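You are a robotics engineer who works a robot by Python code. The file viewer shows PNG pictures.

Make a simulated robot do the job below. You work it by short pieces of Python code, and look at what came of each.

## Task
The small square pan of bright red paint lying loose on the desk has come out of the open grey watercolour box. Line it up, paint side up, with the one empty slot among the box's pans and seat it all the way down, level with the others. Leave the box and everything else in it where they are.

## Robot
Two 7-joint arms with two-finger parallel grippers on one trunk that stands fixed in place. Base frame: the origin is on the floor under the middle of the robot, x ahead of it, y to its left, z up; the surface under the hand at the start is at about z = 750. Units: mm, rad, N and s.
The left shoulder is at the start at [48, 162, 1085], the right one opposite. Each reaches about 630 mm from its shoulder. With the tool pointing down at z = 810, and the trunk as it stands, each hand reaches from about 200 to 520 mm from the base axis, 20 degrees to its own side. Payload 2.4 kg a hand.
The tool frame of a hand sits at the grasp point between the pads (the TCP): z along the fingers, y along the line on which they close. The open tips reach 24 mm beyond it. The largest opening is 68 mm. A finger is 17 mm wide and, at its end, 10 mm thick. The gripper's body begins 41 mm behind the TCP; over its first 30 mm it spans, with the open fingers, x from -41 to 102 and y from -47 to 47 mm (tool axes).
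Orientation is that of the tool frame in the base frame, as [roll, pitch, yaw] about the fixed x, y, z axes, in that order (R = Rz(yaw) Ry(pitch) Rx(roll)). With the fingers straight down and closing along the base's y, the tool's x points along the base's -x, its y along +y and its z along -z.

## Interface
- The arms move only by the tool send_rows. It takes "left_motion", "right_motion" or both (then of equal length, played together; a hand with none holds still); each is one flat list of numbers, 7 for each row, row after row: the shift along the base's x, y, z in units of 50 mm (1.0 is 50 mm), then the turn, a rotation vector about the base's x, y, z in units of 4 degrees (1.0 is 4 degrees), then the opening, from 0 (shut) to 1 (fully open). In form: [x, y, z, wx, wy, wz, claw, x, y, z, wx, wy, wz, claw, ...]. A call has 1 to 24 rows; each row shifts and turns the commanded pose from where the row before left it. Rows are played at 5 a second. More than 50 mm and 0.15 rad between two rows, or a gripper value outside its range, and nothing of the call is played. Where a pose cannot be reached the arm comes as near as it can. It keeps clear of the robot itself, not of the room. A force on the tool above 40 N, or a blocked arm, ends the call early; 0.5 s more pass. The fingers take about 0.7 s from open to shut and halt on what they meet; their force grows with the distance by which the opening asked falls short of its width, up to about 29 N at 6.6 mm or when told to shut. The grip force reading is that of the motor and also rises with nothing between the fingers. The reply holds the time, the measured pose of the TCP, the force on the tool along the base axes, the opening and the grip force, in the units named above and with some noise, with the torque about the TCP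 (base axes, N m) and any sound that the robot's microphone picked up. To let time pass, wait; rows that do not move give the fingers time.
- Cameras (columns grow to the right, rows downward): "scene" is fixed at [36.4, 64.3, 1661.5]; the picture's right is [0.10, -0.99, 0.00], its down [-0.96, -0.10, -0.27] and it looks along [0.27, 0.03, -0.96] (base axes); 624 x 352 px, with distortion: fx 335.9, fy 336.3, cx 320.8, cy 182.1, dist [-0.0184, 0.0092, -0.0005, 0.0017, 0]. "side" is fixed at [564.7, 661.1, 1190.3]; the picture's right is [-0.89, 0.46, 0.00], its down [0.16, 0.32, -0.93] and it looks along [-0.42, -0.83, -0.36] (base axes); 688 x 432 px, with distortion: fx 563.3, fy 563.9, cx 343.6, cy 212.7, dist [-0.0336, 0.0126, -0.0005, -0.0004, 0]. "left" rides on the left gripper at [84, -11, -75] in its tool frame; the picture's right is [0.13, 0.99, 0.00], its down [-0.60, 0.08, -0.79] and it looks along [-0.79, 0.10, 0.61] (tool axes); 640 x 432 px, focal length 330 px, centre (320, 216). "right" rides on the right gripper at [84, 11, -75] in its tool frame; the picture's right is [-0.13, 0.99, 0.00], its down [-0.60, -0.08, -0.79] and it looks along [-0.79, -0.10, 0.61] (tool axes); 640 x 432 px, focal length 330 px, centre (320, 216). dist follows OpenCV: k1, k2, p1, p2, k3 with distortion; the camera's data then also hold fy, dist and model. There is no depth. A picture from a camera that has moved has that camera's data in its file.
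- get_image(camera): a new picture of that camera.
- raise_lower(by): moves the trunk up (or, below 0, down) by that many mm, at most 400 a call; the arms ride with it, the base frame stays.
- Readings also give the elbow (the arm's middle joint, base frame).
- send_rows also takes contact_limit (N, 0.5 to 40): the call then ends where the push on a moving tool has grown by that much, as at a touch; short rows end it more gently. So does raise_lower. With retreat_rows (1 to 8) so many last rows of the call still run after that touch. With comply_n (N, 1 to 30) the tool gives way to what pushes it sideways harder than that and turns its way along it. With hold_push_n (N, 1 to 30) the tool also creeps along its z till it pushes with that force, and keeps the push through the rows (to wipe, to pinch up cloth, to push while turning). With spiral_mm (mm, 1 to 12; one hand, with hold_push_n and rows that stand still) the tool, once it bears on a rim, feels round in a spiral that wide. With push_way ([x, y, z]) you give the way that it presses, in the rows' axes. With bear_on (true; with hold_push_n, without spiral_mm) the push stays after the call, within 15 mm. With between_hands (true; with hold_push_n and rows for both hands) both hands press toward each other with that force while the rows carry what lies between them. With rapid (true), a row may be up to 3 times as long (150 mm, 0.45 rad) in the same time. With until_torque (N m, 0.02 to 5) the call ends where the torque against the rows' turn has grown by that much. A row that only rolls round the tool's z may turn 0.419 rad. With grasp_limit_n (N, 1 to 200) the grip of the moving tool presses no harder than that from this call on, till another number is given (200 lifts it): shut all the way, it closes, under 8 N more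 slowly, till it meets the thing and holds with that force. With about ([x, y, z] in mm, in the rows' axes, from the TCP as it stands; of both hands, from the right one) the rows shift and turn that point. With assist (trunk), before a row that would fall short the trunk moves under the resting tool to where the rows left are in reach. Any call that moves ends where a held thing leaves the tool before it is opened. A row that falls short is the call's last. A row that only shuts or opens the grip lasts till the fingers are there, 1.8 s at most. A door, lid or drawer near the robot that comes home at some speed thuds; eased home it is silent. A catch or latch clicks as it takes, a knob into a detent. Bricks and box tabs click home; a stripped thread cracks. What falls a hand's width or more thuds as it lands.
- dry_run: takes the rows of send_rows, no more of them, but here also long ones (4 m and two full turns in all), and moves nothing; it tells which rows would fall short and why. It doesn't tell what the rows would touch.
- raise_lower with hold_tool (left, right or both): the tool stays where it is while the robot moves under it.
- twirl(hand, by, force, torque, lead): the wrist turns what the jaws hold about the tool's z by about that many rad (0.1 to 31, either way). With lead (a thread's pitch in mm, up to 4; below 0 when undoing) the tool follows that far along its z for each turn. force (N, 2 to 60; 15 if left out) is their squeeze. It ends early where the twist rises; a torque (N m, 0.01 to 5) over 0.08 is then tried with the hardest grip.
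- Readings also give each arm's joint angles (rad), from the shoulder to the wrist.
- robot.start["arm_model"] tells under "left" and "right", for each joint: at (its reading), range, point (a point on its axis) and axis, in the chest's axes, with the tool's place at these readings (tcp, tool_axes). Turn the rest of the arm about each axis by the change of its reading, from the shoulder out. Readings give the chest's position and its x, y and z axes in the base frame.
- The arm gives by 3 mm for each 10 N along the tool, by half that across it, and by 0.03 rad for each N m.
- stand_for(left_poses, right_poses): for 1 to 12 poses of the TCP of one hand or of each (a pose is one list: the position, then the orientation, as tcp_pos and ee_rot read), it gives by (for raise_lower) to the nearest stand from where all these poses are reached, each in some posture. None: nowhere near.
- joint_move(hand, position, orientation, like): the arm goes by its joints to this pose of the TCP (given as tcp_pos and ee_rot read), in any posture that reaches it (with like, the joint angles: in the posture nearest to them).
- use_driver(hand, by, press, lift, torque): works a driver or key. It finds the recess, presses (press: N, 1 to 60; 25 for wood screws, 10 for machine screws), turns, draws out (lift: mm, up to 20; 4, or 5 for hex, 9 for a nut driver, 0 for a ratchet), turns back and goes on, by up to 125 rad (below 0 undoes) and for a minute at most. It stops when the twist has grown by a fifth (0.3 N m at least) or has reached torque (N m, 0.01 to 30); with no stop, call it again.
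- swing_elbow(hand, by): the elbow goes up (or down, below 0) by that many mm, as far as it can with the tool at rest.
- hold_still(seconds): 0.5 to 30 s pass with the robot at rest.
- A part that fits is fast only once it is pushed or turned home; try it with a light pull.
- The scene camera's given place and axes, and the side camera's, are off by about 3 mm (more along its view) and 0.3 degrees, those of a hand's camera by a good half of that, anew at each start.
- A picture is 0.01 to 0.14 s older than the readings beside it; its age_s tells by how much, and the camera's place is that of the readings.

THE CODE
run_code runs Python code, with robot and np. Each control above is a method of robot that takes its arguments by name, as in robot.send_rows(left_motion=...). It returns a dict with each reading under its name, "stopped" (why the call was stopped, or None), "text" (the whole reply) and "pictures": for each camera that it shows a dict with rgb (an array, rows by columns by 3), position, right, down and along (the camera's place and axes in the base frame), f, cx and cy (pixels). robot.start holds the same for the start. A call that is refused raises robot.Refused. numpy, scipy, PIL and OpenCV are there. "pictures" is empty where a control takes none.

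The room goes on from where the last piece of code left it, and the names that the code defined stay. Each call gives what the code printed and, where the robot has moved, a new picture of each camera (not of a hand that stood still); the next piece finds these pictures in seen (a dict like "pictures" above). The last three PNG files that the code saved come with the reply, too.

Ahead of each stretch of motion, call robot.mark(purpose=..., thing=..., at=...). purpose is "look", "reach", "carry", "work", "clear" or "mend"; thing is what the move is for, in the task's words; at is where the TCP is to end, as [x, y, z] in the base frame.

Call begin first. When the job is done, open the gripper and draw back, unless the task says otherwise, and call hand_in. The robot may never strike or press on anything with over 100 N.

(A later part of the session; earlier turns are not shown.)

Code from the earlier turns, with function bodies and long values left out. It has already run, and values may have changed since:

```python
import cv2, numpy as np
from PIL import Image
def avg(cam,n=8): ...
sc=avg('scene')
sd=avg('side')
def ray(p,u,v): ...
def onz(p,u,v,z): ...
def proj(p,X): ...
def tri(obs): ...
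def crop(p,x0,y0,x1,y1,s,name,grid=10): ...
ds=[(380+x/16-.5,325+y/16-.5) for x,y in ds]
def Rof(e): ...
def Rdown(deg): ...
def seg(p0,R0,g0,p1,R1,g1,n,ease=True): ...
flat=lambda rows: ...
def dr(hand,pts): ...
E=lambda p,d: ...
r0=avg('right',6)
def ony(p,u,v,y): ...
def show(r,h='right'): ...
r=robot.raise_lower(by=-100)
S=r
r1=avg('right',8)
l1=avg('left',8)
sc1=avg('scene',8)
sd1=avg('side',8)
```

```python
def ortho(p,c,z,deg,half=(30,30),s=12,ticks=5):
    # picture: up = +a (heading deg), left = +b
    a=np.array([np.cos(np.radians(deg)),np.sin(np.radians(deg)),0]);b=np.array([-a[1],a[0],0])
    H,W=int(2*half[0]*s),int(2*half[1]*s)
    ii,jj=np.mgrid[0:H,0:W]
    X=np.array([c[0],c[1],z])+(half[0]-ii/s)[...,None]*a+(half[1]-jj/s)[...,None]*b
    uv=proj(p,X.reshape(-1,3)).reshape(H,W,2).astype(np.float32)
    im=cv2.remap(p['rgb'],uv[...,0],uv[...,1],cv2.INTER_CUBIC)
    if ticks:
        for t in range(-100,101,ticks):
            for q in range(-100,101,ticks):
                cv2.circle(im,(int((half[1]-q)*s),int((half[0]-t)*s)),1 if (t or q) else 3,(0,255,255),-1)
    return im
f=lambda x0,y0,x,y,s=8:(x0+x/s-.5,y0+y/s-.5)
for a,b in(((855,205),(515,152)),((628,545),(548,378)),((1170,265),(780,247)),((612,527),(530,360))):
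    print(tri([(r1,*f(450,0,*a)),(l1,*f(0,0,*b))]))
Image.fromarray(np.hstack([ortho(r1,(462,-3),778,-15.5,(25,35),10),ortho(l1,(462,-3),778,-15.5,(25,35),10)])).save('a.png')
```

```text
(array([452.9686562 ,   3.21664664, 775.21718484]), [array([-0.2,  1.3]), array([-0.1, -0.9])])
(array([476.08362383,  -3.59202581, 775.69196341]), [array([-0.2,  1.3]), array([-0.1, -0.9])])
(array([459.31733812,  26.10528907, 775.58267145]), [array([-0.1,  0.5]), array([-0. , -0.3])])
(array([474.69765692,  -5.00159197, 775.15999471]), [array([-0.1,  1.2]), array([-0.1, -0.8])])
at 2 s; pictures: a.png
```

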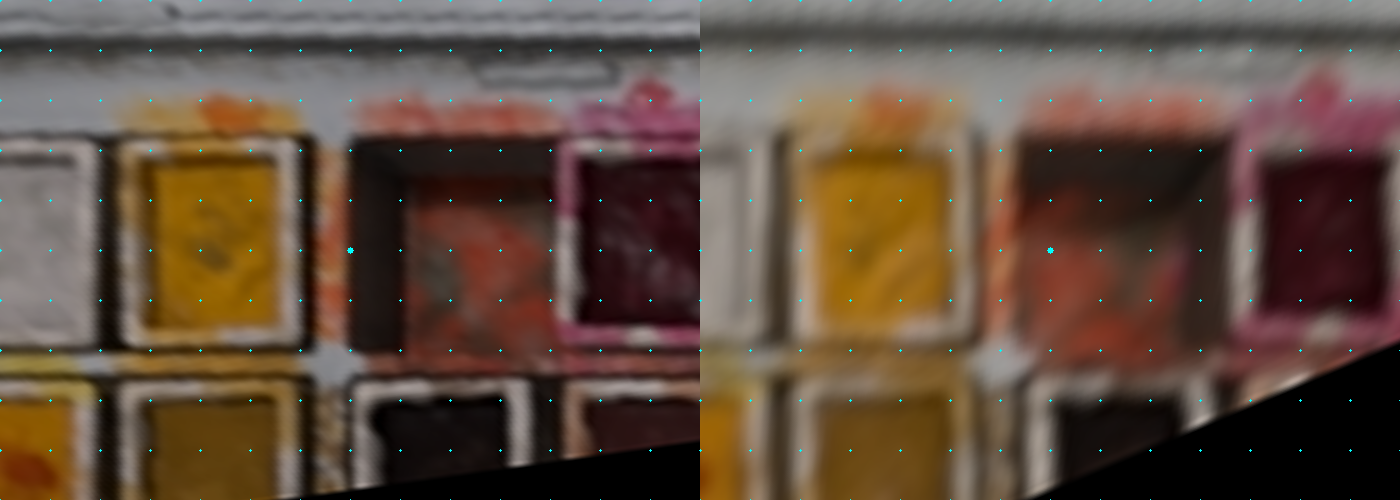

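```python
cmd={'p':np.array(S['right_tcp_pos'],float),'R':Rof(S['right_ee_rot']),'g':1.0}
def go(p,deg,g,n,ease=True,tail=0,**kw):
    R=Rdown(deg) if np.isscalar(deg) else deg
    rows=seg(cmd['p'],cmd['R'],cmd['g'],p,R,g,n,ease)+[[0]*6+[g]]*tail
    r=robot.send_rows(right_motion=flat(rows),**kw)
    cmd.update(p=np.array(p,float),R=R,g=g); show(r); return r
robot.mark(purpose='reach',thing='red paint pan',at=[210,118,815])
r=go([210,118,815],-23,0.55,13)
h1=avg('right',8); st1=r
crop(h1,240,20,420,200,6,'a.png')
```

```text
stopped None
time_s 5.2
right_tcp_pos [208.6, 117.8, 814.9]
right_ee_rot [-3.139, 0.0, 2.741]
right_contact_force [0.7, 0.6, -0.3]
right_wrist_torque [0.0, 0.0, 0.0]
right_gripper_width 37.9
right_finger_force 0.0
right_joint angles [1.679, -0.211, -1.525, 1.901, 1.513, -1.656, 2.506]
right_elbow [291.6, -86.7, 967.5]
chest position [51.3, 2.2, 986.6]
at 5 s; pictures: scene, right, side, a.png
```

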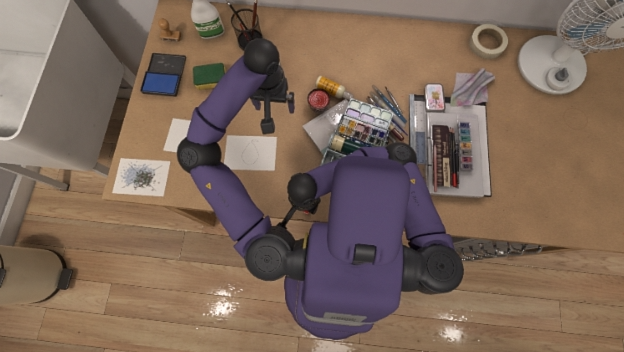

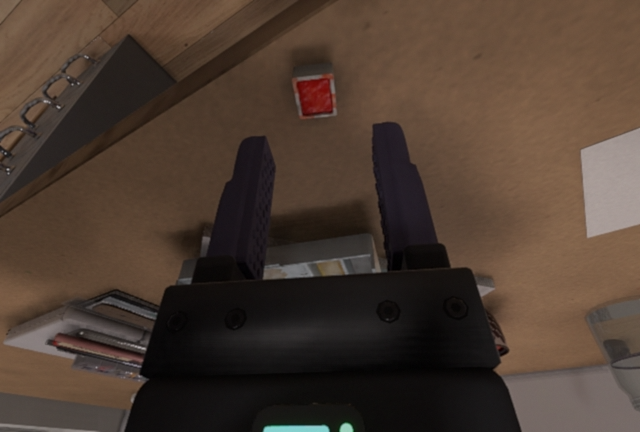

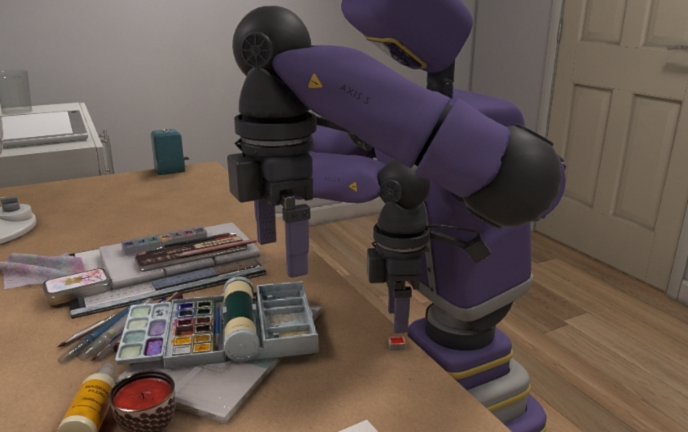

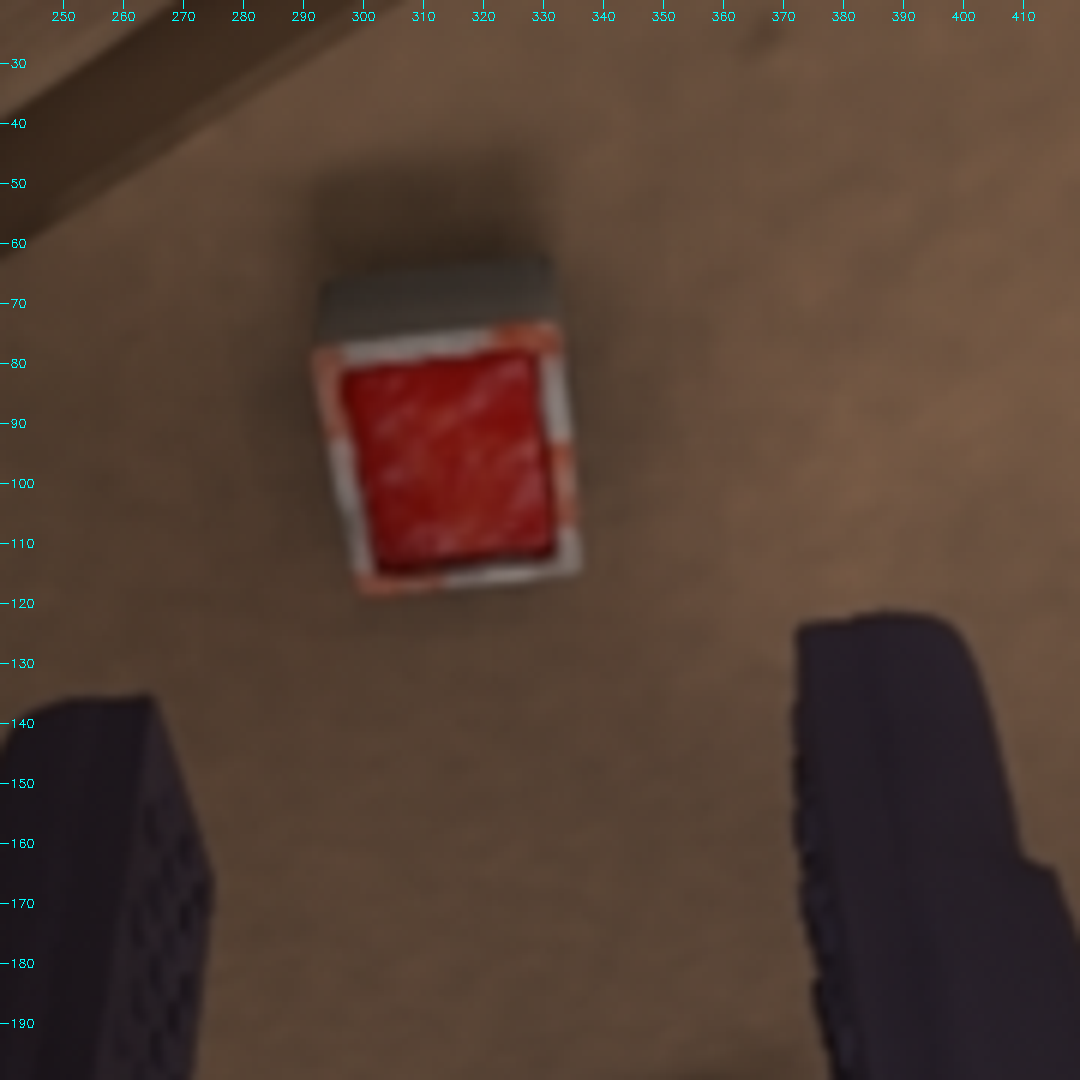

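```python
g=lambda x,y:f(240,20,x,y,6)
top=[g(312,347),g(558,321),g(582,573),g(359,597)]; bot=[g(320,279),g(552,255)]
for z in(758,759,760,761):
    P=np.array([onz(h1,u,v,z) for u,v in top]);print(z,P.mean(0).round(2),[(np.linalg.norm(P[(i+1)%4]-P[i]).round(2),np.degrees(np.arctan2(*(P[(i+1)%4]-P[i])[[1,0]])).round(1)) for i in range(4)])
P=np.array([onz(h1,u,v,759.5) for u,v in top]);print(P.round(1))
for z in(748,749,750,751,752): print(z,np.array([onz(h1,u,v,z) for u,v in bot]).round(1).tolist())
print(tri([(h1,*np.mean(top,0)),(sd,*np.mean(ds,0))]))
def T(r,h='right'): return np.array(r[h+'_tcp_pos']),Rof(r[h+'_ee_rot'])
def tool2w(r,X):
    p,R=T(r);return p+R.apply(X)
def w2tool(r,X):
    p,R=T(r);return R.inv().apply(np.array(X)-p)
w=37.9/2
print('pred',proj(h1,tool2w(st1,[[8.5,-w,24],[-8.5,-w,24],[8.5,w,24],[-8.5,w,24]])))
print('obs',g(152,693),g(215,878),g(797,625),g(793,800))
print('cam in tool',w2tool(st1,h1['position']))
sd2=avg('side',8); crop(sd2,375,295,425,360,14,'b.png')
print(proj(sd2,tool2w(st1,[[8.5,w+10,24],[-8.5,w+10,24],[8.5,w,24],[-8.5,w,24],[8.5,-w,24],[-8.5,-w,24]])))
Image.fromarray(ortho(h1,(210,118),759.5,-23,(20,20),20)).save('a.png')
```

```text
758 [207.9  117.08 758.  ] [(np.float64(17.41), np.float64(66.2)), (np.float64(20.78), np.float64(-23.4)), (np.float64(17.66), np.float64(-112.9)), (np.float64(21.06), np.float64(155.9))]
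759 [207.36 117.42 759.  ] [(np.float64(17.28), np.float64(66.2)), (np.float64(20.62), np.float64(-23.4)), (np.float64(17.53), np.float64(-112.9)), (np.float64(20.9), np.float64(155.9))]
760 [206.81 117.76 760.  ] [(np.float64(17.14), np.float64(66.2)), (np.float64(20.47), np.float64(-23.4)), (np.float64(17.39), np.float64(-112.9)), (np.float64(20.74), np.float64(155.9))]
761 [206.27 118.1  761.  ] [(np.float64(17.01), np.float64(66.2)), (np.float64(20.31), np.float64(-23.4)), (np.float64(17.26), np.float64(-112.9)), (np.float64(20.58), np.float64(155.9))]
[[194.1 113.9 759.5]
 [201.1 129.6 759.5]
 [220.  121.5 759.5]
 [213.2 105.4 759.5]]
748 [[195.1, 113.1, 748.0], [202.2, 128.8, 748.0]]
749 [[194.7, 113.5, 749.0], [201.7, 129.0, 749.0]]
750 [[194.3, 113.8, 750.0], [201.2, 129.3, 750.0]]
751 [[193.9, 114.2, 751.0], [200.8, 129.5, 751.0]]
752 [[193.5, 114.5, 752.0], [200.3, 129.7, 752.0]]
(array([207.19252824, 117.68699835, 757.65715155]), [array([ 0.4, -1.1]), array([-0.3, -0.2])])
pred [[262.71533098 134.15419958]
 [273.60295623 167.16053265]
 [365.35919799 123.34503602]
 [366.16783632 158.40076802]]
obs (264.8333333333333, 135.0) (275.3333333333333, 165.83333333333334) (372.33333333333337, 123.66666666666667) (371.66666666666663, 152.83333333333334)
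cam in tool [ 83.73443438  12.12840182 -74.73169588]
[[406.40835235 330.73253684]
 [393.25568172 331.28179749]
 [405.06304606 326.45977217]
 [392.07428457 326.99442905]
 [400.25661791 311.19732058]
 [387.85409302 311.6815547 ]]
at 5 s; pictures: b.png, a.png
```

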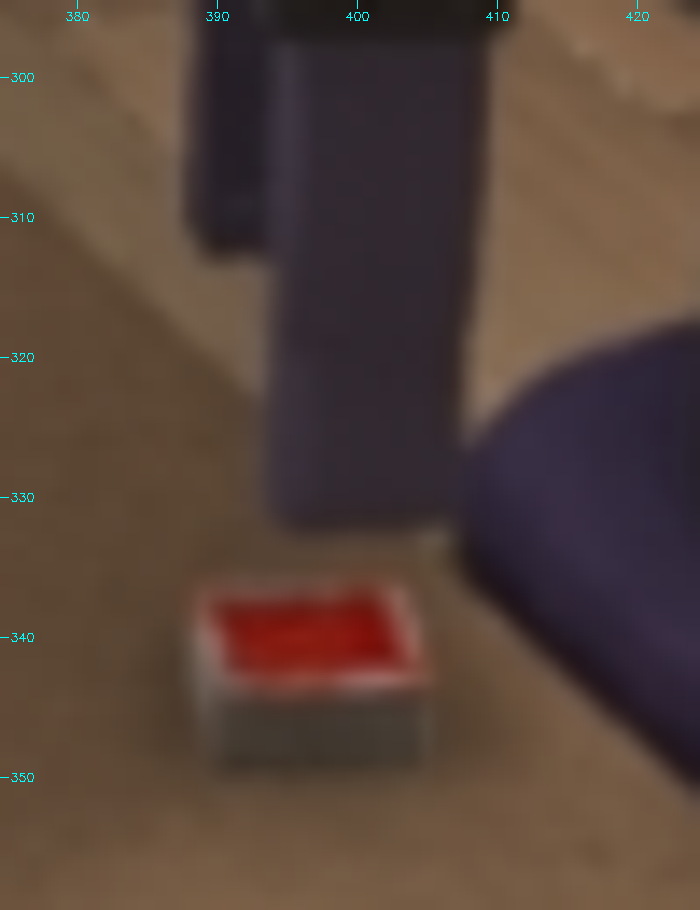

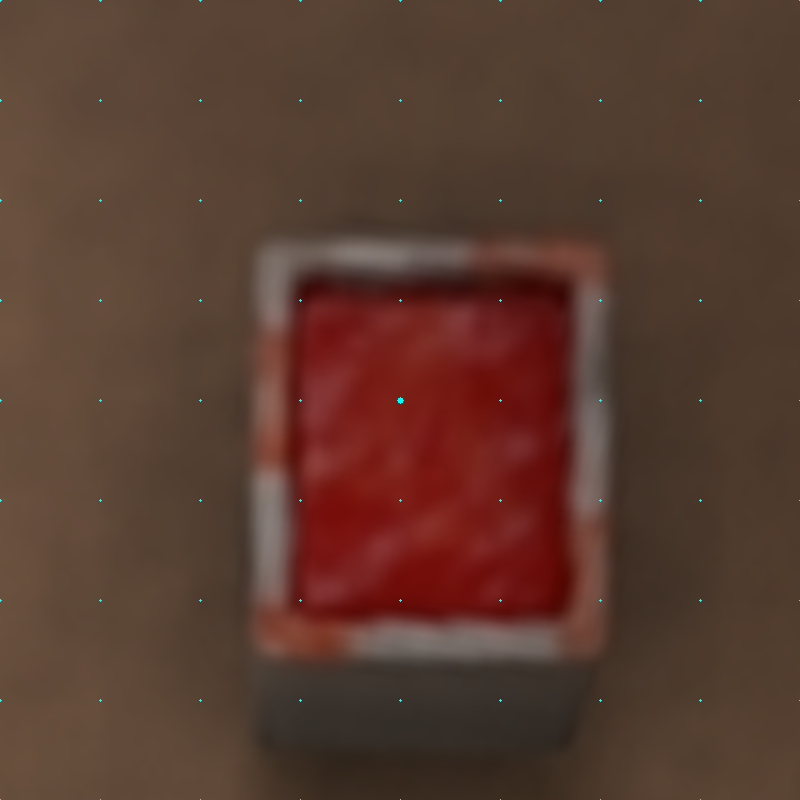

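```python
robot.mark(purpose='reach',thing='red paint pan',at=[206.5,116.1,779.5])
r=go([207.9,116.3,779.8],-23.4,0.42,6)
h2=avg('right',8); st2=robot.get_image(camera='right'); print(st2.keys())
st2=r
crop(h2,250,80,390,200,8,'a.png')
sd3=avg('side',8); crop(sd3,375,315,425,365,16,'b.png')
```

```text
stopped None
time_s 6.7
right_tcp_pos [206.9, 116.7, 780.1]
right_ee_rot [3.14, -0.005, 2.733]
right_contact_force [0.5, -0.6, -0.7]
right_wrist_torque [0.0, -0.01, -0.02]
right_gripper_width 29.1
right_finger_force 0.0
right_joint angles [1.607, -0.197, -1.627, 1.906, 1.417, -1.59, 2.515]
right_elbow [294.1, -91.3, 945.5]
chest position [51.3, 2.1, 986.6]
dict_keys(['stopped', 'text', 'taken', 'pictures'])
at 7 s; pictures: scene, right, side, a.png, b.png
```

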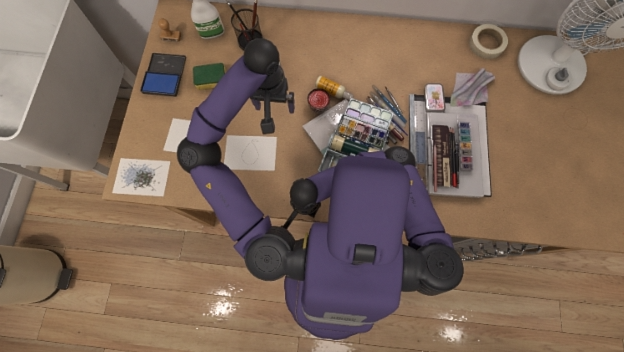

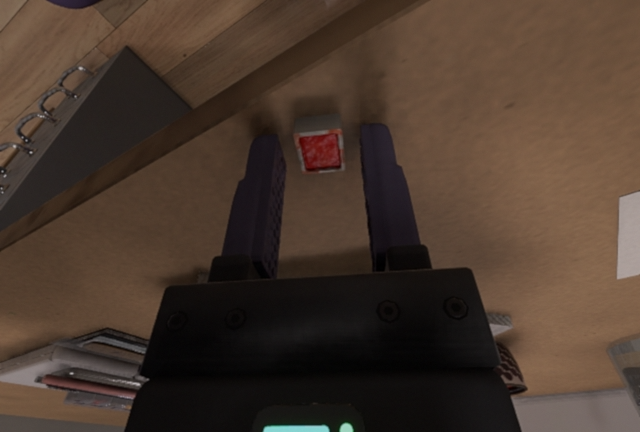

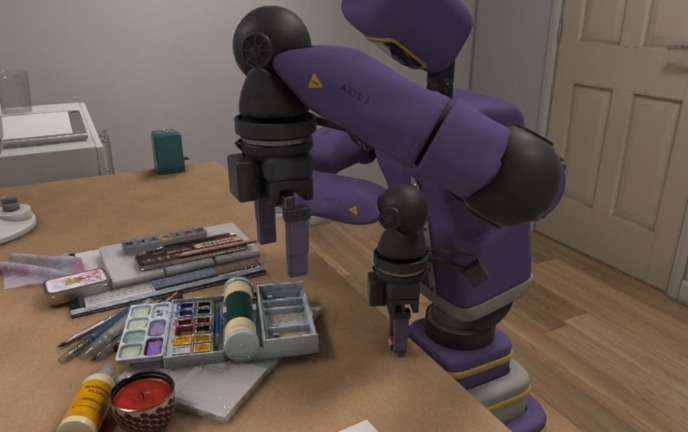

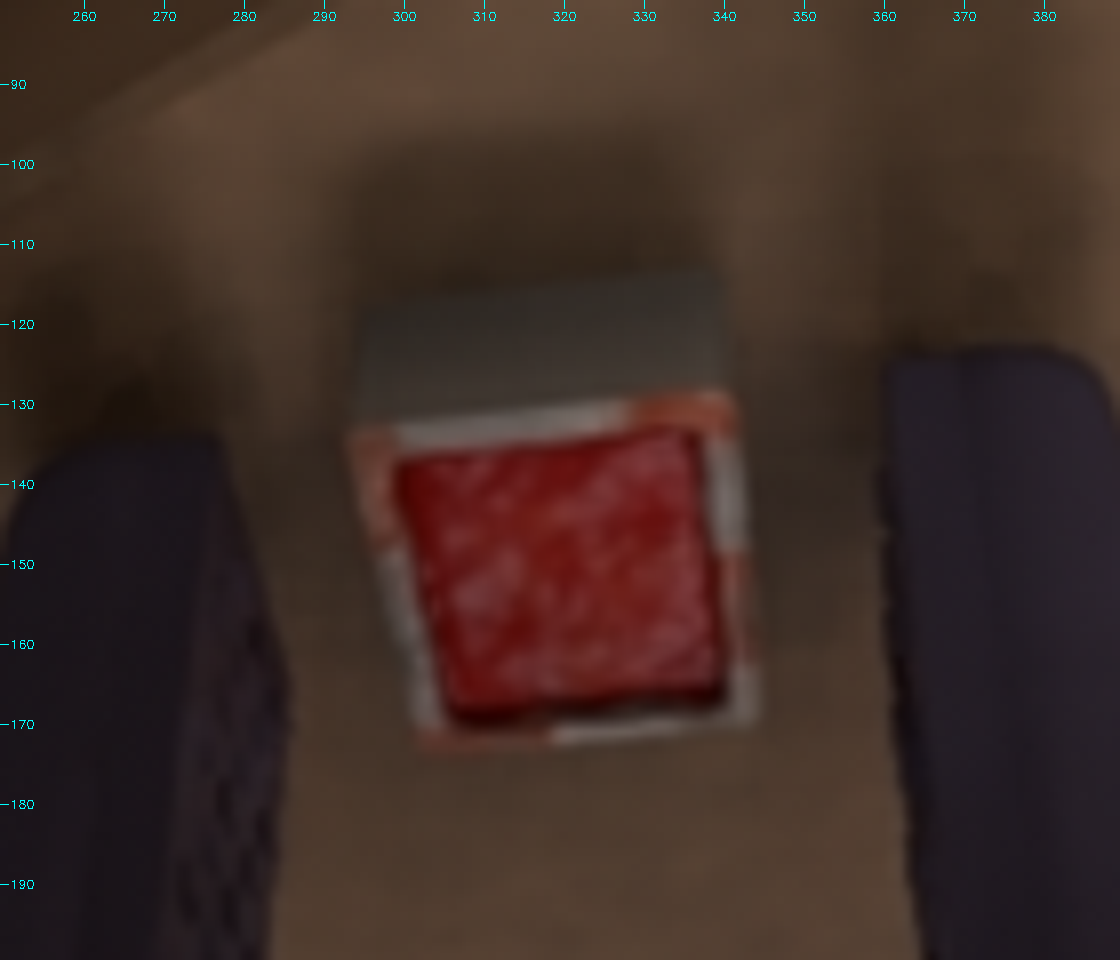

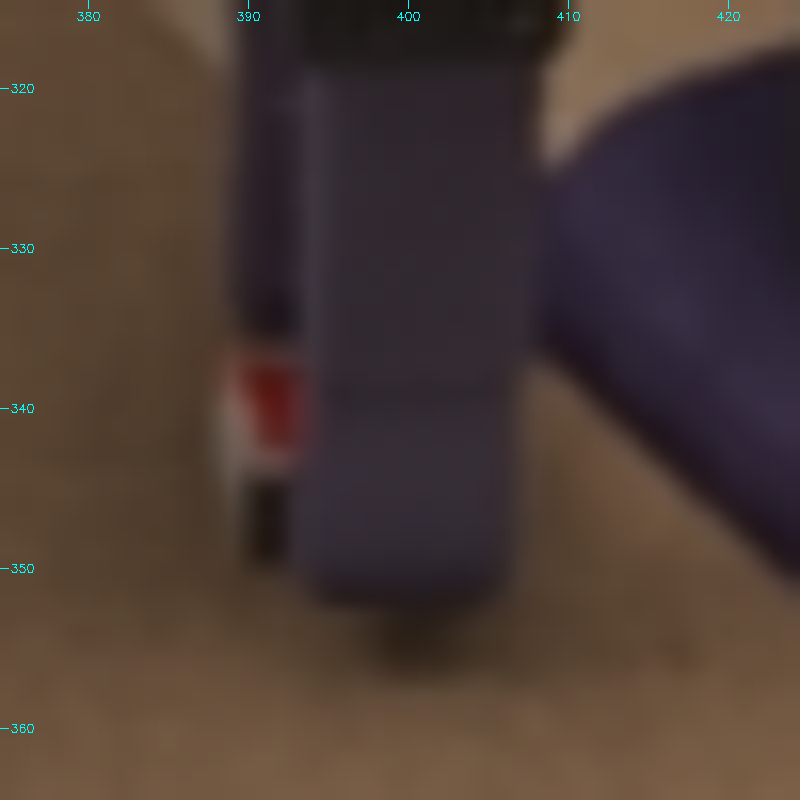

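```python
g2=lambda x,y:f(250,80,x,y,8)
top2=[g2(346,430),g2(736,390),g2(762,725),g2(418,754)]; bot2=[g2(360,307),g2(722,270)]
Q=[]
for a,b in zip(top+bot,top2+bot2):
    X,e=tri([(h1,*a),(h2,*b)]);Q.append(X);print(X.round(2),e,w2tool(st2,X).round(2))
print(np.mean(Q[:4],0),w2tool(st2,np.mean(Q[:4],0)))
for p in (h1,h2): print(p['position'],p['along'],p['right'])
w=29.1/2
print('pred',proj(h2,tool2w(st2,[[8.5,-w,24],[-8.5,-w,24],[8.5,w,24],[-8.5,w,24]])))
print('obs',g2(220,436),g2(293,690),g2(885,358))
print('pred side',proj(sd3,tool2w(st2,[[8.5,w+10,24],[-8.5,w+10,24],[8.5,w,24],[-8.5,w,24],[8.5,-w,24],[-8.5,-w,24]])))
print('pan in side pred',proj(sd3,Q),ds)
```

```text
[192.87 114.35 761.83] [array([-1.1, -0.1]), array([1.3, 0. ])] [11.86 -7.76 18.32]
[200.37 129.65 760.76] [array([-0.7,  0.1]), array([ 0.8, -0.2])] [11.04  9.26 19.41]
[218.73 121.56 761.16] [array([-1. ,  0.1]), array([ 1.1, -0.2])] [-9.02  9.13 18.91]
[212.37 105.35 760.41] [array([-1.1, -0. ]), array([ 1.2, -0. ])] [-9.63 -8.28 19.63]
[192.76 114.62 753.24] [array([-0.9, -0.1]), array([1., 0.])] [12.02 -7.57 26.91]
[200.11 129.48 752.17] [array([-0.8,  0.1]), array([ 0.8, -0.2])] [11.17  8.99 28.  ]
[206.08427964 117.72800459 761.04150882] [ 1.06170943  0.58891642 19.06500013]
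[136.3 161.8 889.6] [ 0.6842 -0.4009 -0.6092] [ 0.5039  0.8637 -0.0024]
[134.  159.9 856. ] [ 0.6794 -0.4036 -0.6129] [0.5116 0.8592 0.0014]
pred [[278.51291024 132.59488201]
 [287.85682085 165.62336284]
 [356.85414019 124.27222291]
 [358.54356178 158.86699657]]
obs (277.0, 134.0) (286.125, 165.75) (360.125, 124.25)
pred side [[405.31992917 350.79305373]
 [392.47637653 351.35556134]
 [404.08058849 346.40484523]
 [391.39368103 346.95369875]
 [400.64062374 334.22674239]
 [388.38882607 334.73865359]]
pan in side pred [[404.00090015 333.33445933]
 [405.44020528 341.12809836]
 [390.52921629 341.39483647]
 [388.2785896  334.60111108]
 [403.92135862 338.77258244]
 [405.2693551  346.45371784]] [(388.125, 336.875), (402.875, 336.0625), (405.125, 343.375), (390.125, 344.3125)]
at 7 s; pictures: none, as the robot has not moved
```

```python
def avg(cam,n=8):
    ps=[robot.get_image(camera=cam)['pictures'][cam] for _ in range(n)]
    p=dict(ps[-1]); p['rgb']=np.mean([q['rgb'].astype(float) for q in ps],0).round().astype(np.uint8)
    for k in('position','right','down','along'): p[k]=np.mean([q[k] for q in ps],0)
    p['sd']=np.std([q['position'] for q in ps],0)
    return p
h2b=avg('right',10); print(h2b['position'],h2b['sd'])
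robot.mark(purpose='reach',thing='red paint pan',at=[206.7,116.3,778.8])
rows=[[-0.2/50,-0.4/50,-1.2/50,0,0,0,0.36],[0]*6+[0],[0]*6+[0]]
r=robot.send_rows(right_motion=flat(rows),grasp_limit_n=12); show(r)
cmd['p']=cmd['p']+[-.2,-.4,-1.2]; cmd['g']=0
h3=avg('right',10); st3=r; print(h3['position'],h3['sd'])
crop(h3,250,80,390,200,8,'a.png')
sd4=avg('side',8); crop(sd4,375,315,425,365,16,'b.png')
```

```text
[134.  159.9 856. ] [0.00000000e+00 2.84217094e-14 0.00000000e+00]
stopped None
time_s 8.2
right_tcp_pos [206.6, 116.2, 779.6]
right_ee_rot [3.138, 0.0, 2.733]
right_contact_force [0.0, 0.3, 0.7]
right_wrist_torque [0.0, 0.03, 0.0]
right_gripper_width 17.0
right_finger_force 10.6
right_joint angles [1.607, -0.199, -1.632, 1.909, 1.414, -1.592, 2.52]
right_elbow [293.0, -87.8, 946.1]
chest position [51.3, 2.2, 986.6]
[134.4 159.  853.3] [2.84217094e-14 0.00000000e+00 0.00000000e+00]
at 8 s; pictures: scene, right, side, a.png, b.png
```

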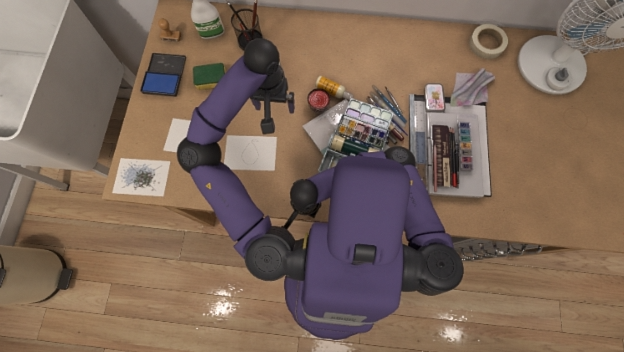

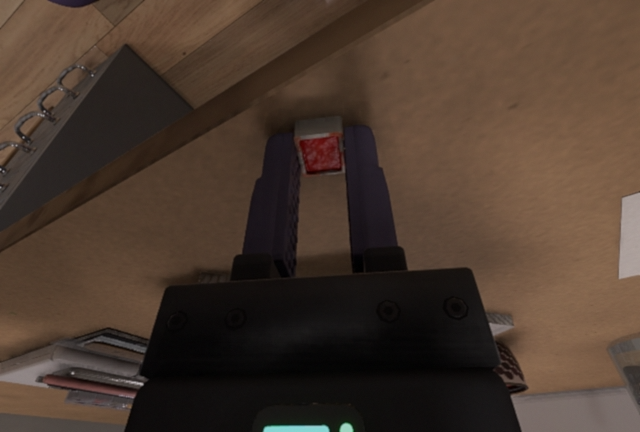

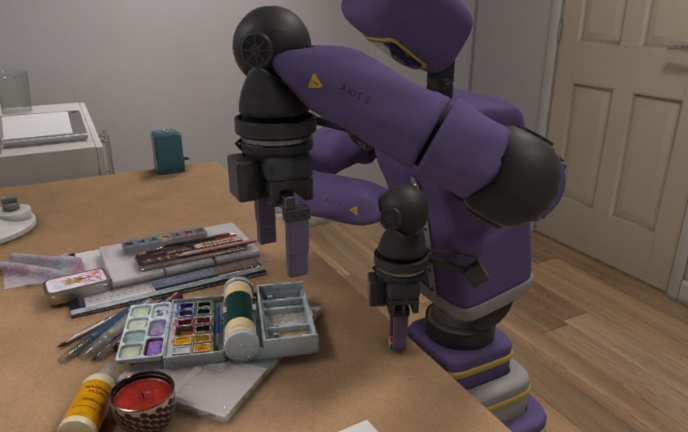

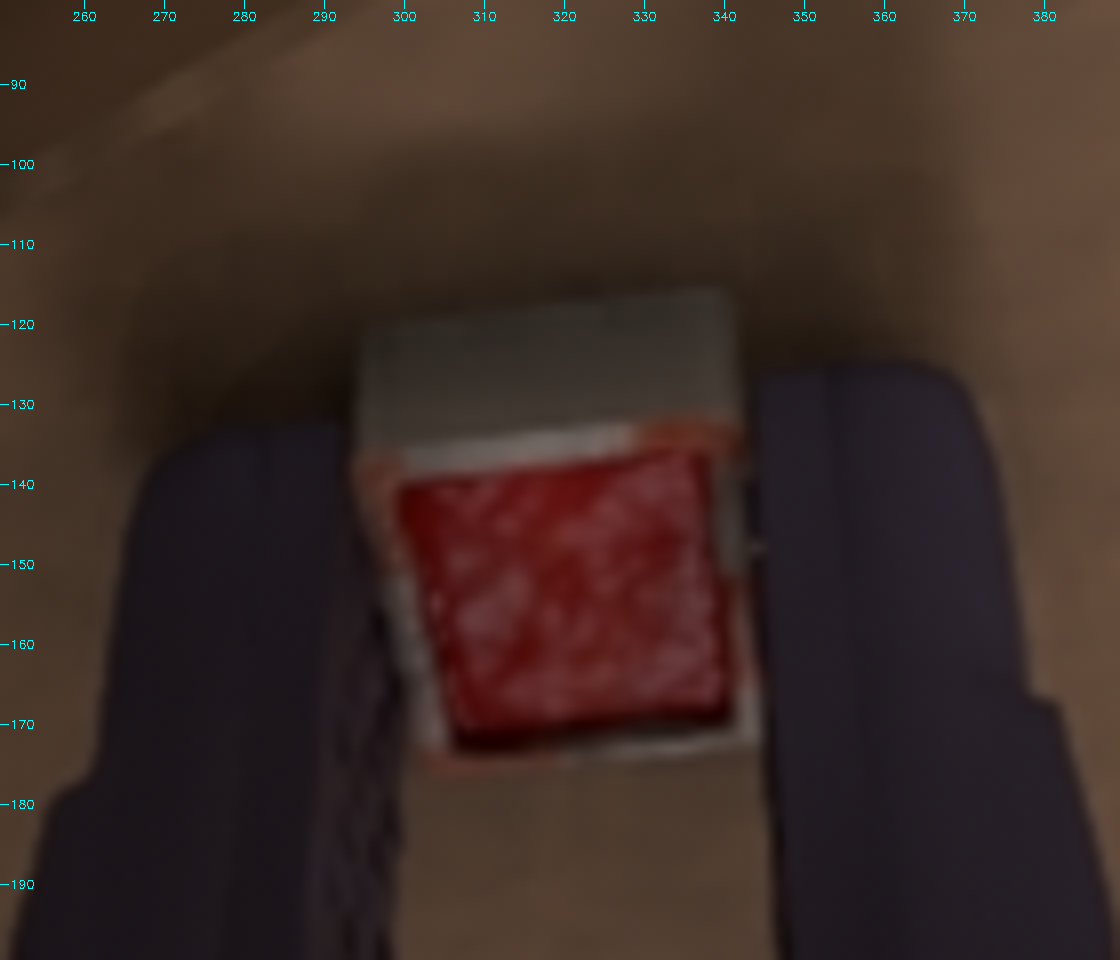

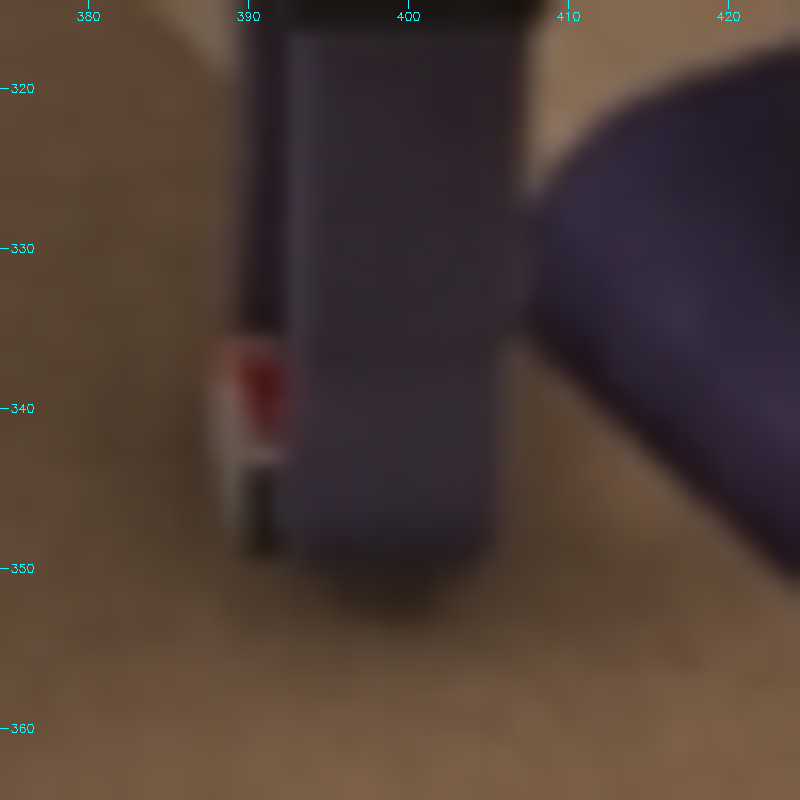

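```python
def bez(ctrl,deg,g,n):
    C=np.array([cmd['p']]+ctrl,float); R1=Rdown(deg)
    from scipy.special import comb
    m=len(C)-1; tt=np.linspace(0,1,400)
    B=sum(comb(m,i)*(tt**i*(1-tt)**(m-i))[:,None]*C[i] for i in range(m+1))
    L=np.r_[0,np.cumsum(np.linalg.norm(np.diff(B,axis=0),axis=1))]
    s=(1-np.cos(np.pi*np.linspace(0,1,n+1)))/2
    P=np.array([np.interp(s*L[-1],L,B[:,k]) for k in range(3)]).T
    rv=(R1*cmd['R'].inv()).as_rotvec(degrees=True)
    rows=[list((P[i+1]-P[i])/50)+list(rv*(s[i+1]-s[i])/4)+[g] for i in range(n)]
    return rows,P,R1
tgt=[461,-12.5,825]
rows,P,R1=bez([[208,116,880],[290,75,875],[450,-7,885],tgt],-15.5,0,17)
print(P.round())
d=robot.dry_run(right_motion=flat(rows))['text'];print(d)
if 'every row' in d:
    robot.mark(purpose='carry',thing='red paint pan',at=tgt)
    r=robot.send_rows(right_motion=flat(rows)); show(r); cmd.update(p=np.array(tgt,float),R=R1)
    h4=avg('right',10); st4=r
    crop(h4,240,40,400,190,7,'a.png')
    sd5=avg('side',8); crop(sd5,150,280,230,360,12,'b.png')
```

```text
[[208. 116. 779.]
 [208. 116. 782.]
 [208. 116. 790.]
 [210. 115. 805.]
 [217. 112. 823.]
 [230. 105. 841.]
 [251.  94. 855.]
 [277.  81. 864.]
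 [305.  67. 869.]
 [333.  53. 870.]
 [362.  38. 870.]
 [388.  25. 867.]
 [412.  12. 862.]
 [433.   2. 855.]
 [448.  -6. 846.]
 [457. -10. 836.]
 [460. -12. 828.]
 [461. -12. 825.]]
every row is in reach
stopped None
time_s 12.6
right_tcp_pos [459.0, -11.7, 826.4]
right_ee_rot [3.14, 0.001, 2.871]
right_contact_force [1.0, 0.3, 0.2]
right_wrist_torque [0.01, 0.0, -0.02]
right_gripper_width 17.0
right_finger_force 10.9
right_joint angles [1.733, 0.183, -1.475, 1.154, 1.506, -1.639, 1.237]
right_elbow [306.8, -177.3, 979.5]
chest position [52.3, 0.6, 985.2]
at 13 s; pictures: scene, right, side, a.png, b.png
```

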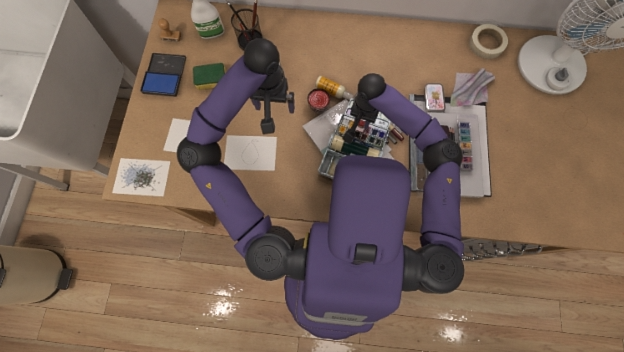

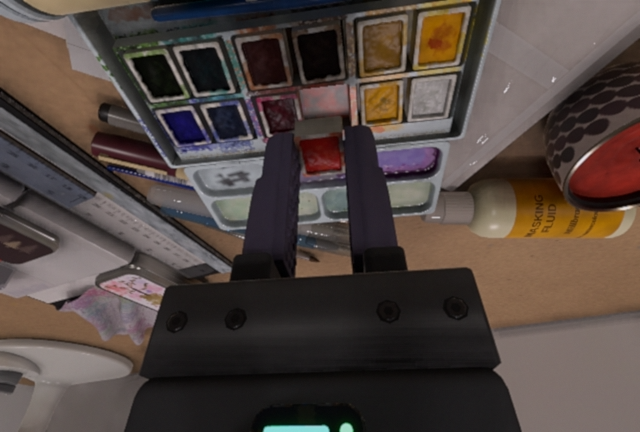

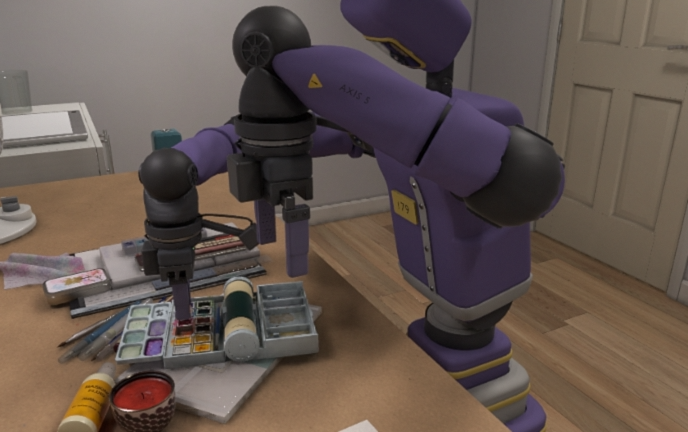

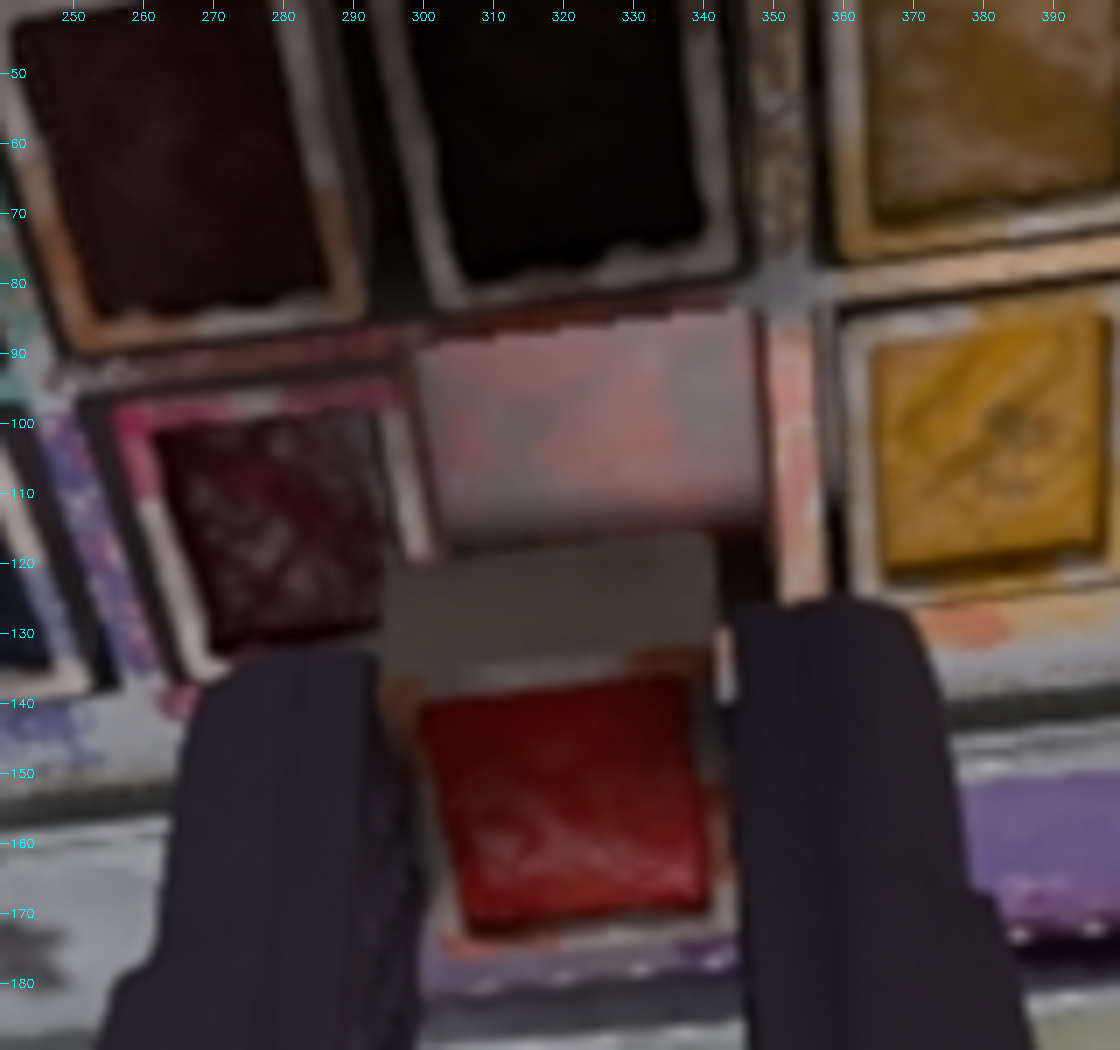

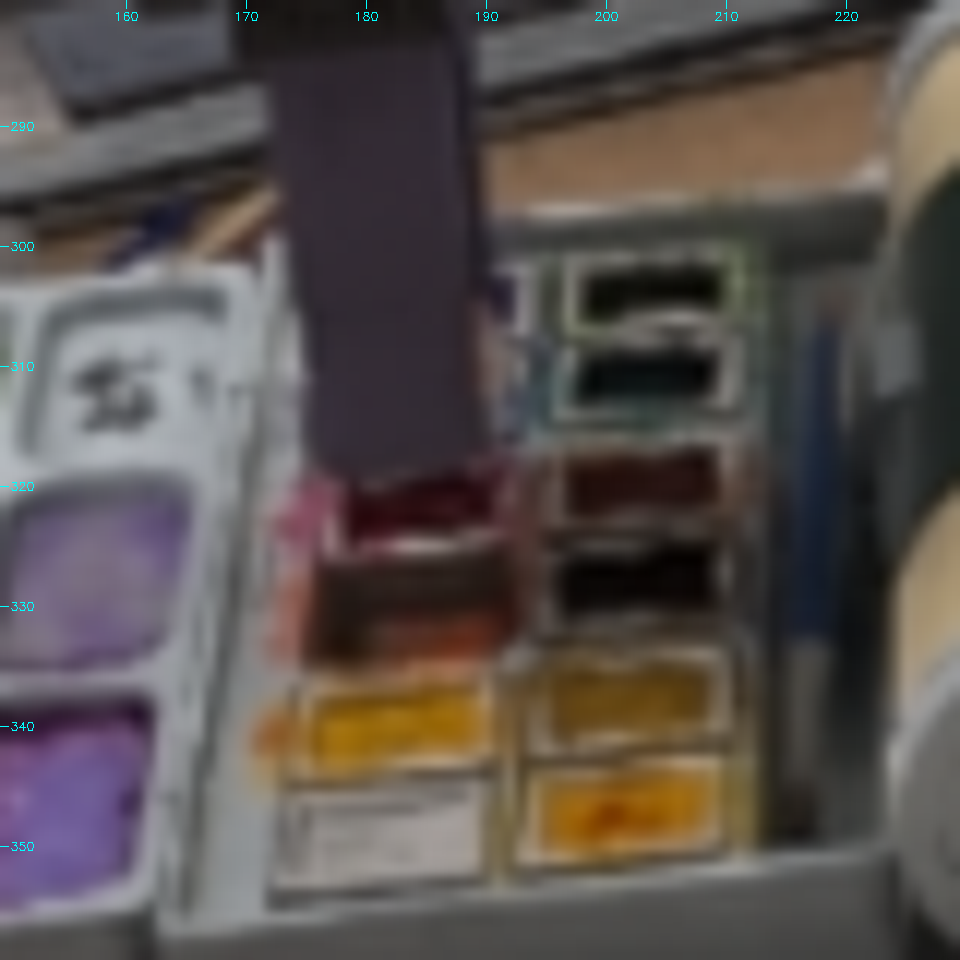

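```python
for nm,s,h in(('1',st1,h1),('2',st2,h2),('3',st3,h3),('4',st4,h4)):
    p,R=T(s); print(nm,w2tool(s,h['position']).round(2),R.inv().apply(h['along']).round(4),R.inv().apply(h['right']).round(4), list(s['pictures'].keys()), w2tool(s,s['pictures']['right']['position']).round(2) if 'right' in s['pictures'] else None)
# match r1 <-> h4 on the pans' plane
def gray(x): return cv2.cvtColor(x,cv2.COLOR_RGB2GRAY).astype(np.float32)
for z in(774,775,776,777,778):
    A=ortho(r1,(461,-12),z,-15.5,(20,60),5,0);B=ortho(h4,(461,-12),z,-15.5,(20,60),5,0)
    out=[]
    for (y0,y1,x0,x1) in((55,165,90,250),(55,165,440,580)):
        t=gray(B[y0:y1,x0:x1]);t=t-cv2.GaussianBlur(t,(0,0),8);a=gray(A);a=a-cv2.GaussianBlur(a,(0,0),8)
        m=cv2.matchTemplate(a[y0-20:y1+20,x0-20:x1+20],t,cv2.TM_CCOEFF_NORMED);_,mx,_,l=cv2.minMaxLoc(m);out.append((round(mx,2),(l[0]-20)/5,(l[1]-20)/5))
    print(z,out)
Image.fromarray(np.vstack([ortho(r1,(461,-12),776,-15.5,(18,70),9),ortho(h4,(461-12*.964,-12+12*.267),776,-15.5,(30,70),9)])).save('a.png')
```

```text
1 [ 83.73  12.13 -74.73] [-0.7864 -0.1008  0.6095] [-1.272e-01  9.918e-01 -2.000e-04] [] None
2 [ 84.44  10.8  -75.46] [-0.7869 -0.1014  0.6088] [-1.281e-01  9.917e-01 -5.000e-04] [] None
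3 [ 83.26  10.86 -73.66] [-0.7874 -0.1033  0.6078] [-0.1291  0.9916  0.0012] [] None
4 [ 83.53  11.59 -73.57] [-0.7861 -0.1045  0.6092] [-0.1309  0.9914  0.0013] [] None
774 [(0.77, 0.8, 0.6), (0.9, 0.2, 0.8)]
775 [(0.77, 1.4, 0.4), (0.91, 1.0, 0.4)]
776 [(0.76, 2.0, 0.0), (0.91, 1.8, 0.2)]
777 [(0.77, 2.8, -0.2), (0.92, 2.8, -0.2)]
778 [(0.75, 3.4, -0.4), (0.93, 3.6, -0.4)]
at 13 s; pictures: a.png
```

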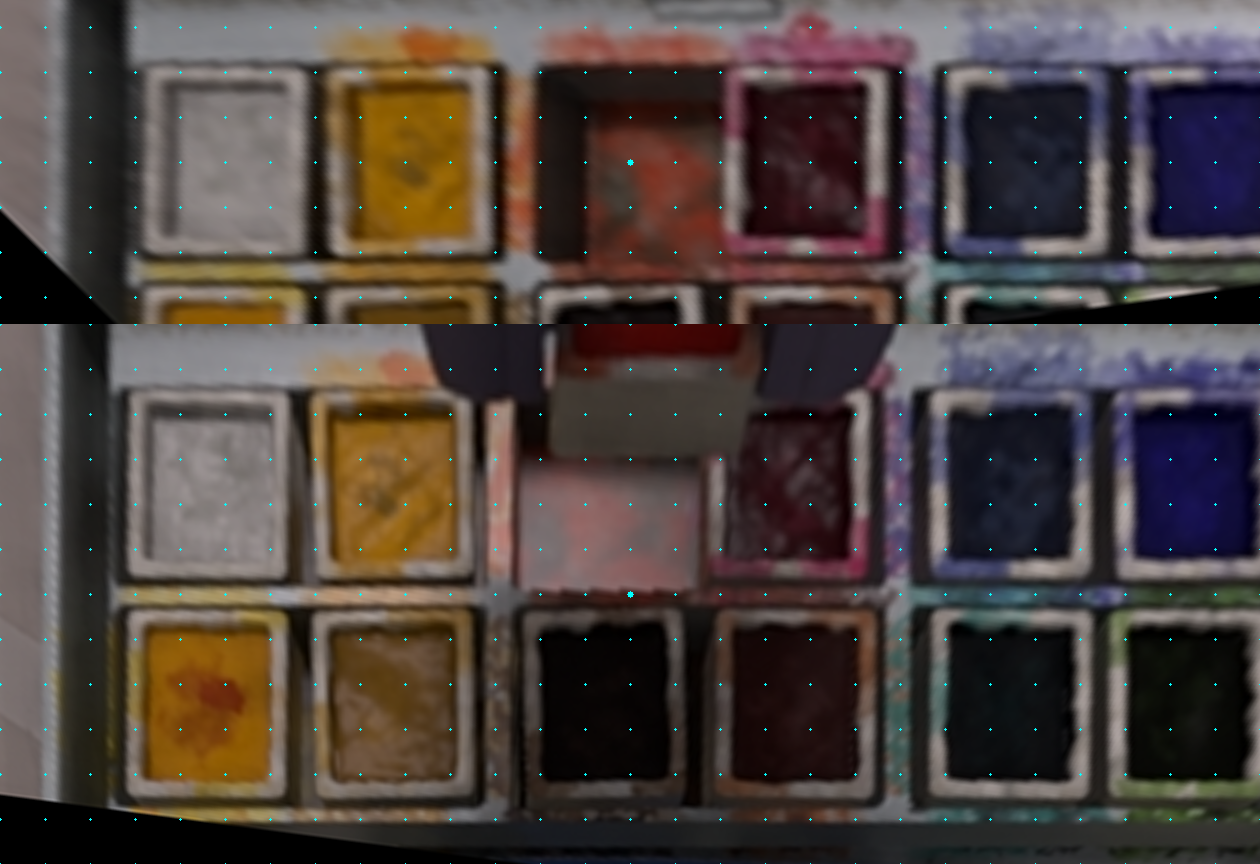

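```python
sd5=avg('side',24)
def lin(x): return (x/255.)**2.2
def diffrows(A,B,rows,u0,u1):
    for v in rows:
        print(v,gray(A['rgb'])[v,u0:u1].astype(int).tolist())
        print('  ',gray(B['rgb'])[v,u0:u1].astype(int).tolist())
print(list(range(169,194)))
diffrows(sd5,sd1,[288,291,294,297,302,306,310,314,316],169,194)
print('col');
for u in(178,182,186): print(u,gray(sd5['rgb'])[313:324,u].astype(int).tolist(),gray(sd1['rgb'])[313:324,u].astype(int).tolist())
for zt in(-5,0,5,10,15,20,24): print(zt,proj(sd5,tool2w(st4,[[0,0,zt],[-8.5,19,zt],[8.5,19,zt],[8.5,9,zt],[8.5,-19,zt],[10.3,8.6,zt],[-10.3,-8.6,zt]])).round(2).tolist())
crop(sd5,160,275,205,340,16,'a.png')
```

```text
[169, 170, 171, 172, 173, 174, 175, 176, 177, 178, 179, 180, 181, 182, 183, 184, 185, 186, 187, 188, 189, 190, 191, 192, 193]
288 [104, 106, 96, 64, 46, 44, 43, 41, 40, 41, 42, 42, 42, 44, 45, 45, 44, 46, 49, 31, 39, 37, 31, 37, 52]
   [122, 122, 118, 115, 117, 120, 123, 124, 126, 125, 125, 121, 117, 107, 92, 74, 58, 50, 43, 34, 34, 34, 32, 39, 56]
291 [102, 91, 72, 56, 49, 47, 45, 43, 43, 44, 45, 46, 46, 46, 46, 46, 46, 48, 51, 36, 42, 50, 56, 59, 63]
   [117, 104, 88, 75, 62, 49, 47, 57, 48, 33, 30, 34, 40, 43, 52, 56, 54, 51, 44, 44, 51, 58, 59, 62, 69]
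294 [54, 52, 52, 55, 53, 49, 48, 46, 46, 46, 46, 46, 47, 46, 46, 46, 46, 47, 50, 42, 38, 75, 104, 104, 101]
   [55, 50, 45, 63, 99, 121, 105, 70, 58, 53, 50, 48, 52, 77, 100, 106, 105, 104, 110, 115, 114, 114, 114, 112, 109]
297 [104, 128, 121, 85, 58, 49, 48, 48, 47, 47, 47, 47, 47, 46, 46, 46, 45, 45, 48, 49, 36, 68, 105, 111, 115]
   [107, 130, 120, 84, 61, 55, 49, 44, 41, 37, 34, 33, 29, 49, 105, 118, 119, 121, 122, 122, 120, 123, 125, 120, 124]
302 [166, 144, 106, 150, 116, 63, 46, 46, 46, 46, 46, 46, 46, 45, 45, 45, 45, 45, 45, 45, 35, 44, 80, 104, 125]
   [172, 149, 106, 145, 105, 77, 76, 74, 72, 73, 73, 71, 71, 68, 65, 72, 96, 113, 118, 121, 127, 122, 125, 120, 134]
306 [159, 159, 158, 136, 122, 111, 60, 41, 43, 44, 44, 44, 45, 45, 45, 44, 45, 45, 44, 42, 54, 71, 60, 69, 127]
   [163, 163, 162, 138, 140, 161, 169, 141, 97, 89, 137, 87, 32, 23, 25, 24, 24, 25, 27, 28, 31, 40, 41, 76, 138]
310 [170, 163, 156, 136, 153, 158, 88, 48, 48, 48, 47, 47, 47, 47, 46, 46, 46, 45, 44, 42, 51, 83, 101, 100, 110]
   [174, 166, 157, 135, 158, 169, 165, 148, 125, 92, 98, 84, 68, 62, 61, 62, 65, 73, 80, 71, 64, 74, 84, 114, 127]
314 [150, 151, 115, 126, 135, 124, 75, 53, 52, 50, 48, 48, 47, 47, 47, 47, 46, 46, 44, 43, 44, 62, 90, 86, 76]
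   [154, 153, 115, 134, 145, 140, 118, 97, 84, 114, 84, 33, 17, 22, 34, 39, 50, 63, 70, 73, 69, 61, 59, 83, 78]
316 [148, 132, 105, 117, 125, 125, 76, 55, 52, 49, 48, 47, 47, 47, 46, 46, 46, 45, 44, 44, 43, 51, 66, 59, 78]
   [156, 137, 107, 128, 138, 135, 117, 106, 100, 137, 143, 120, 103, 92, 91, 75, 77, 79, 78, 81, 74, 71, 64, 62, 91]
col
178 [50, 50, 50, 49, 48, 45, 50, 66, 62, 57, 66] [95, 114, 136, 137, 88, 105, 125, 88, 63, 59, 68]
182 [47, 47, 47, 47, 46, 46, 53, 48, 30, 25, 25] [23, 22, 48, 92, 88, 106, 128, 71, 30, 26, 26]
186 [45, 46, 45, 45, 46, 45, 35, 18, 23, 29, 25] [30, 63, 128, 79, 83, 118, 75, 26, 23, 30, 26]
-5 [[181.18, 291.3], [173.37, 299.06], [187.09, 297.78], [187.5, 294.0], [188.6, 283.91], [188.95, 293.72], [173.53, 288.91]]
0 [[181.58, 294.67], [173.8, 302.51], [187.49, 301.21], [187.89, 297.4], [188.97, 287.22], [189.33, 297.12], [173.95, 292.27]]
5 [[181.97, 298.03], [174.23, 305.94], [187.88, 304.63], [188.28, 300.79], [189.34, 290.52], [189.71, 300.5], [174.36, 295.6]]
10 [[182.37, 301.38], [174.65, 309.35], [188.27, 308.03], [188.66, 304.15], [189.71, 293.8], [190.09, 303.86], [174.78, 298.93]]
15 [[182.77, 304.7], [175.08, 312.74], [188.66, 311.41], [189.04, 307.5], [190.07, 297.06], [190.47, 307.21], [175.19, 302.23]]
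20 [[183.16, 308.01], [175.5, 316.11], [189.05, 314.77], [189.43, 310.83], [190.44, 300.31], [190.85, 310.54], [175.59, 305.52]]
24 [[183.47, 310.65], [175.84, 318.8], [189.36, 317.45], [189.73, 313.49], [190.73, 302.89], [191.15, 313.19], [175.92, 308.14]]
at 13 s; pictures: a.png
```

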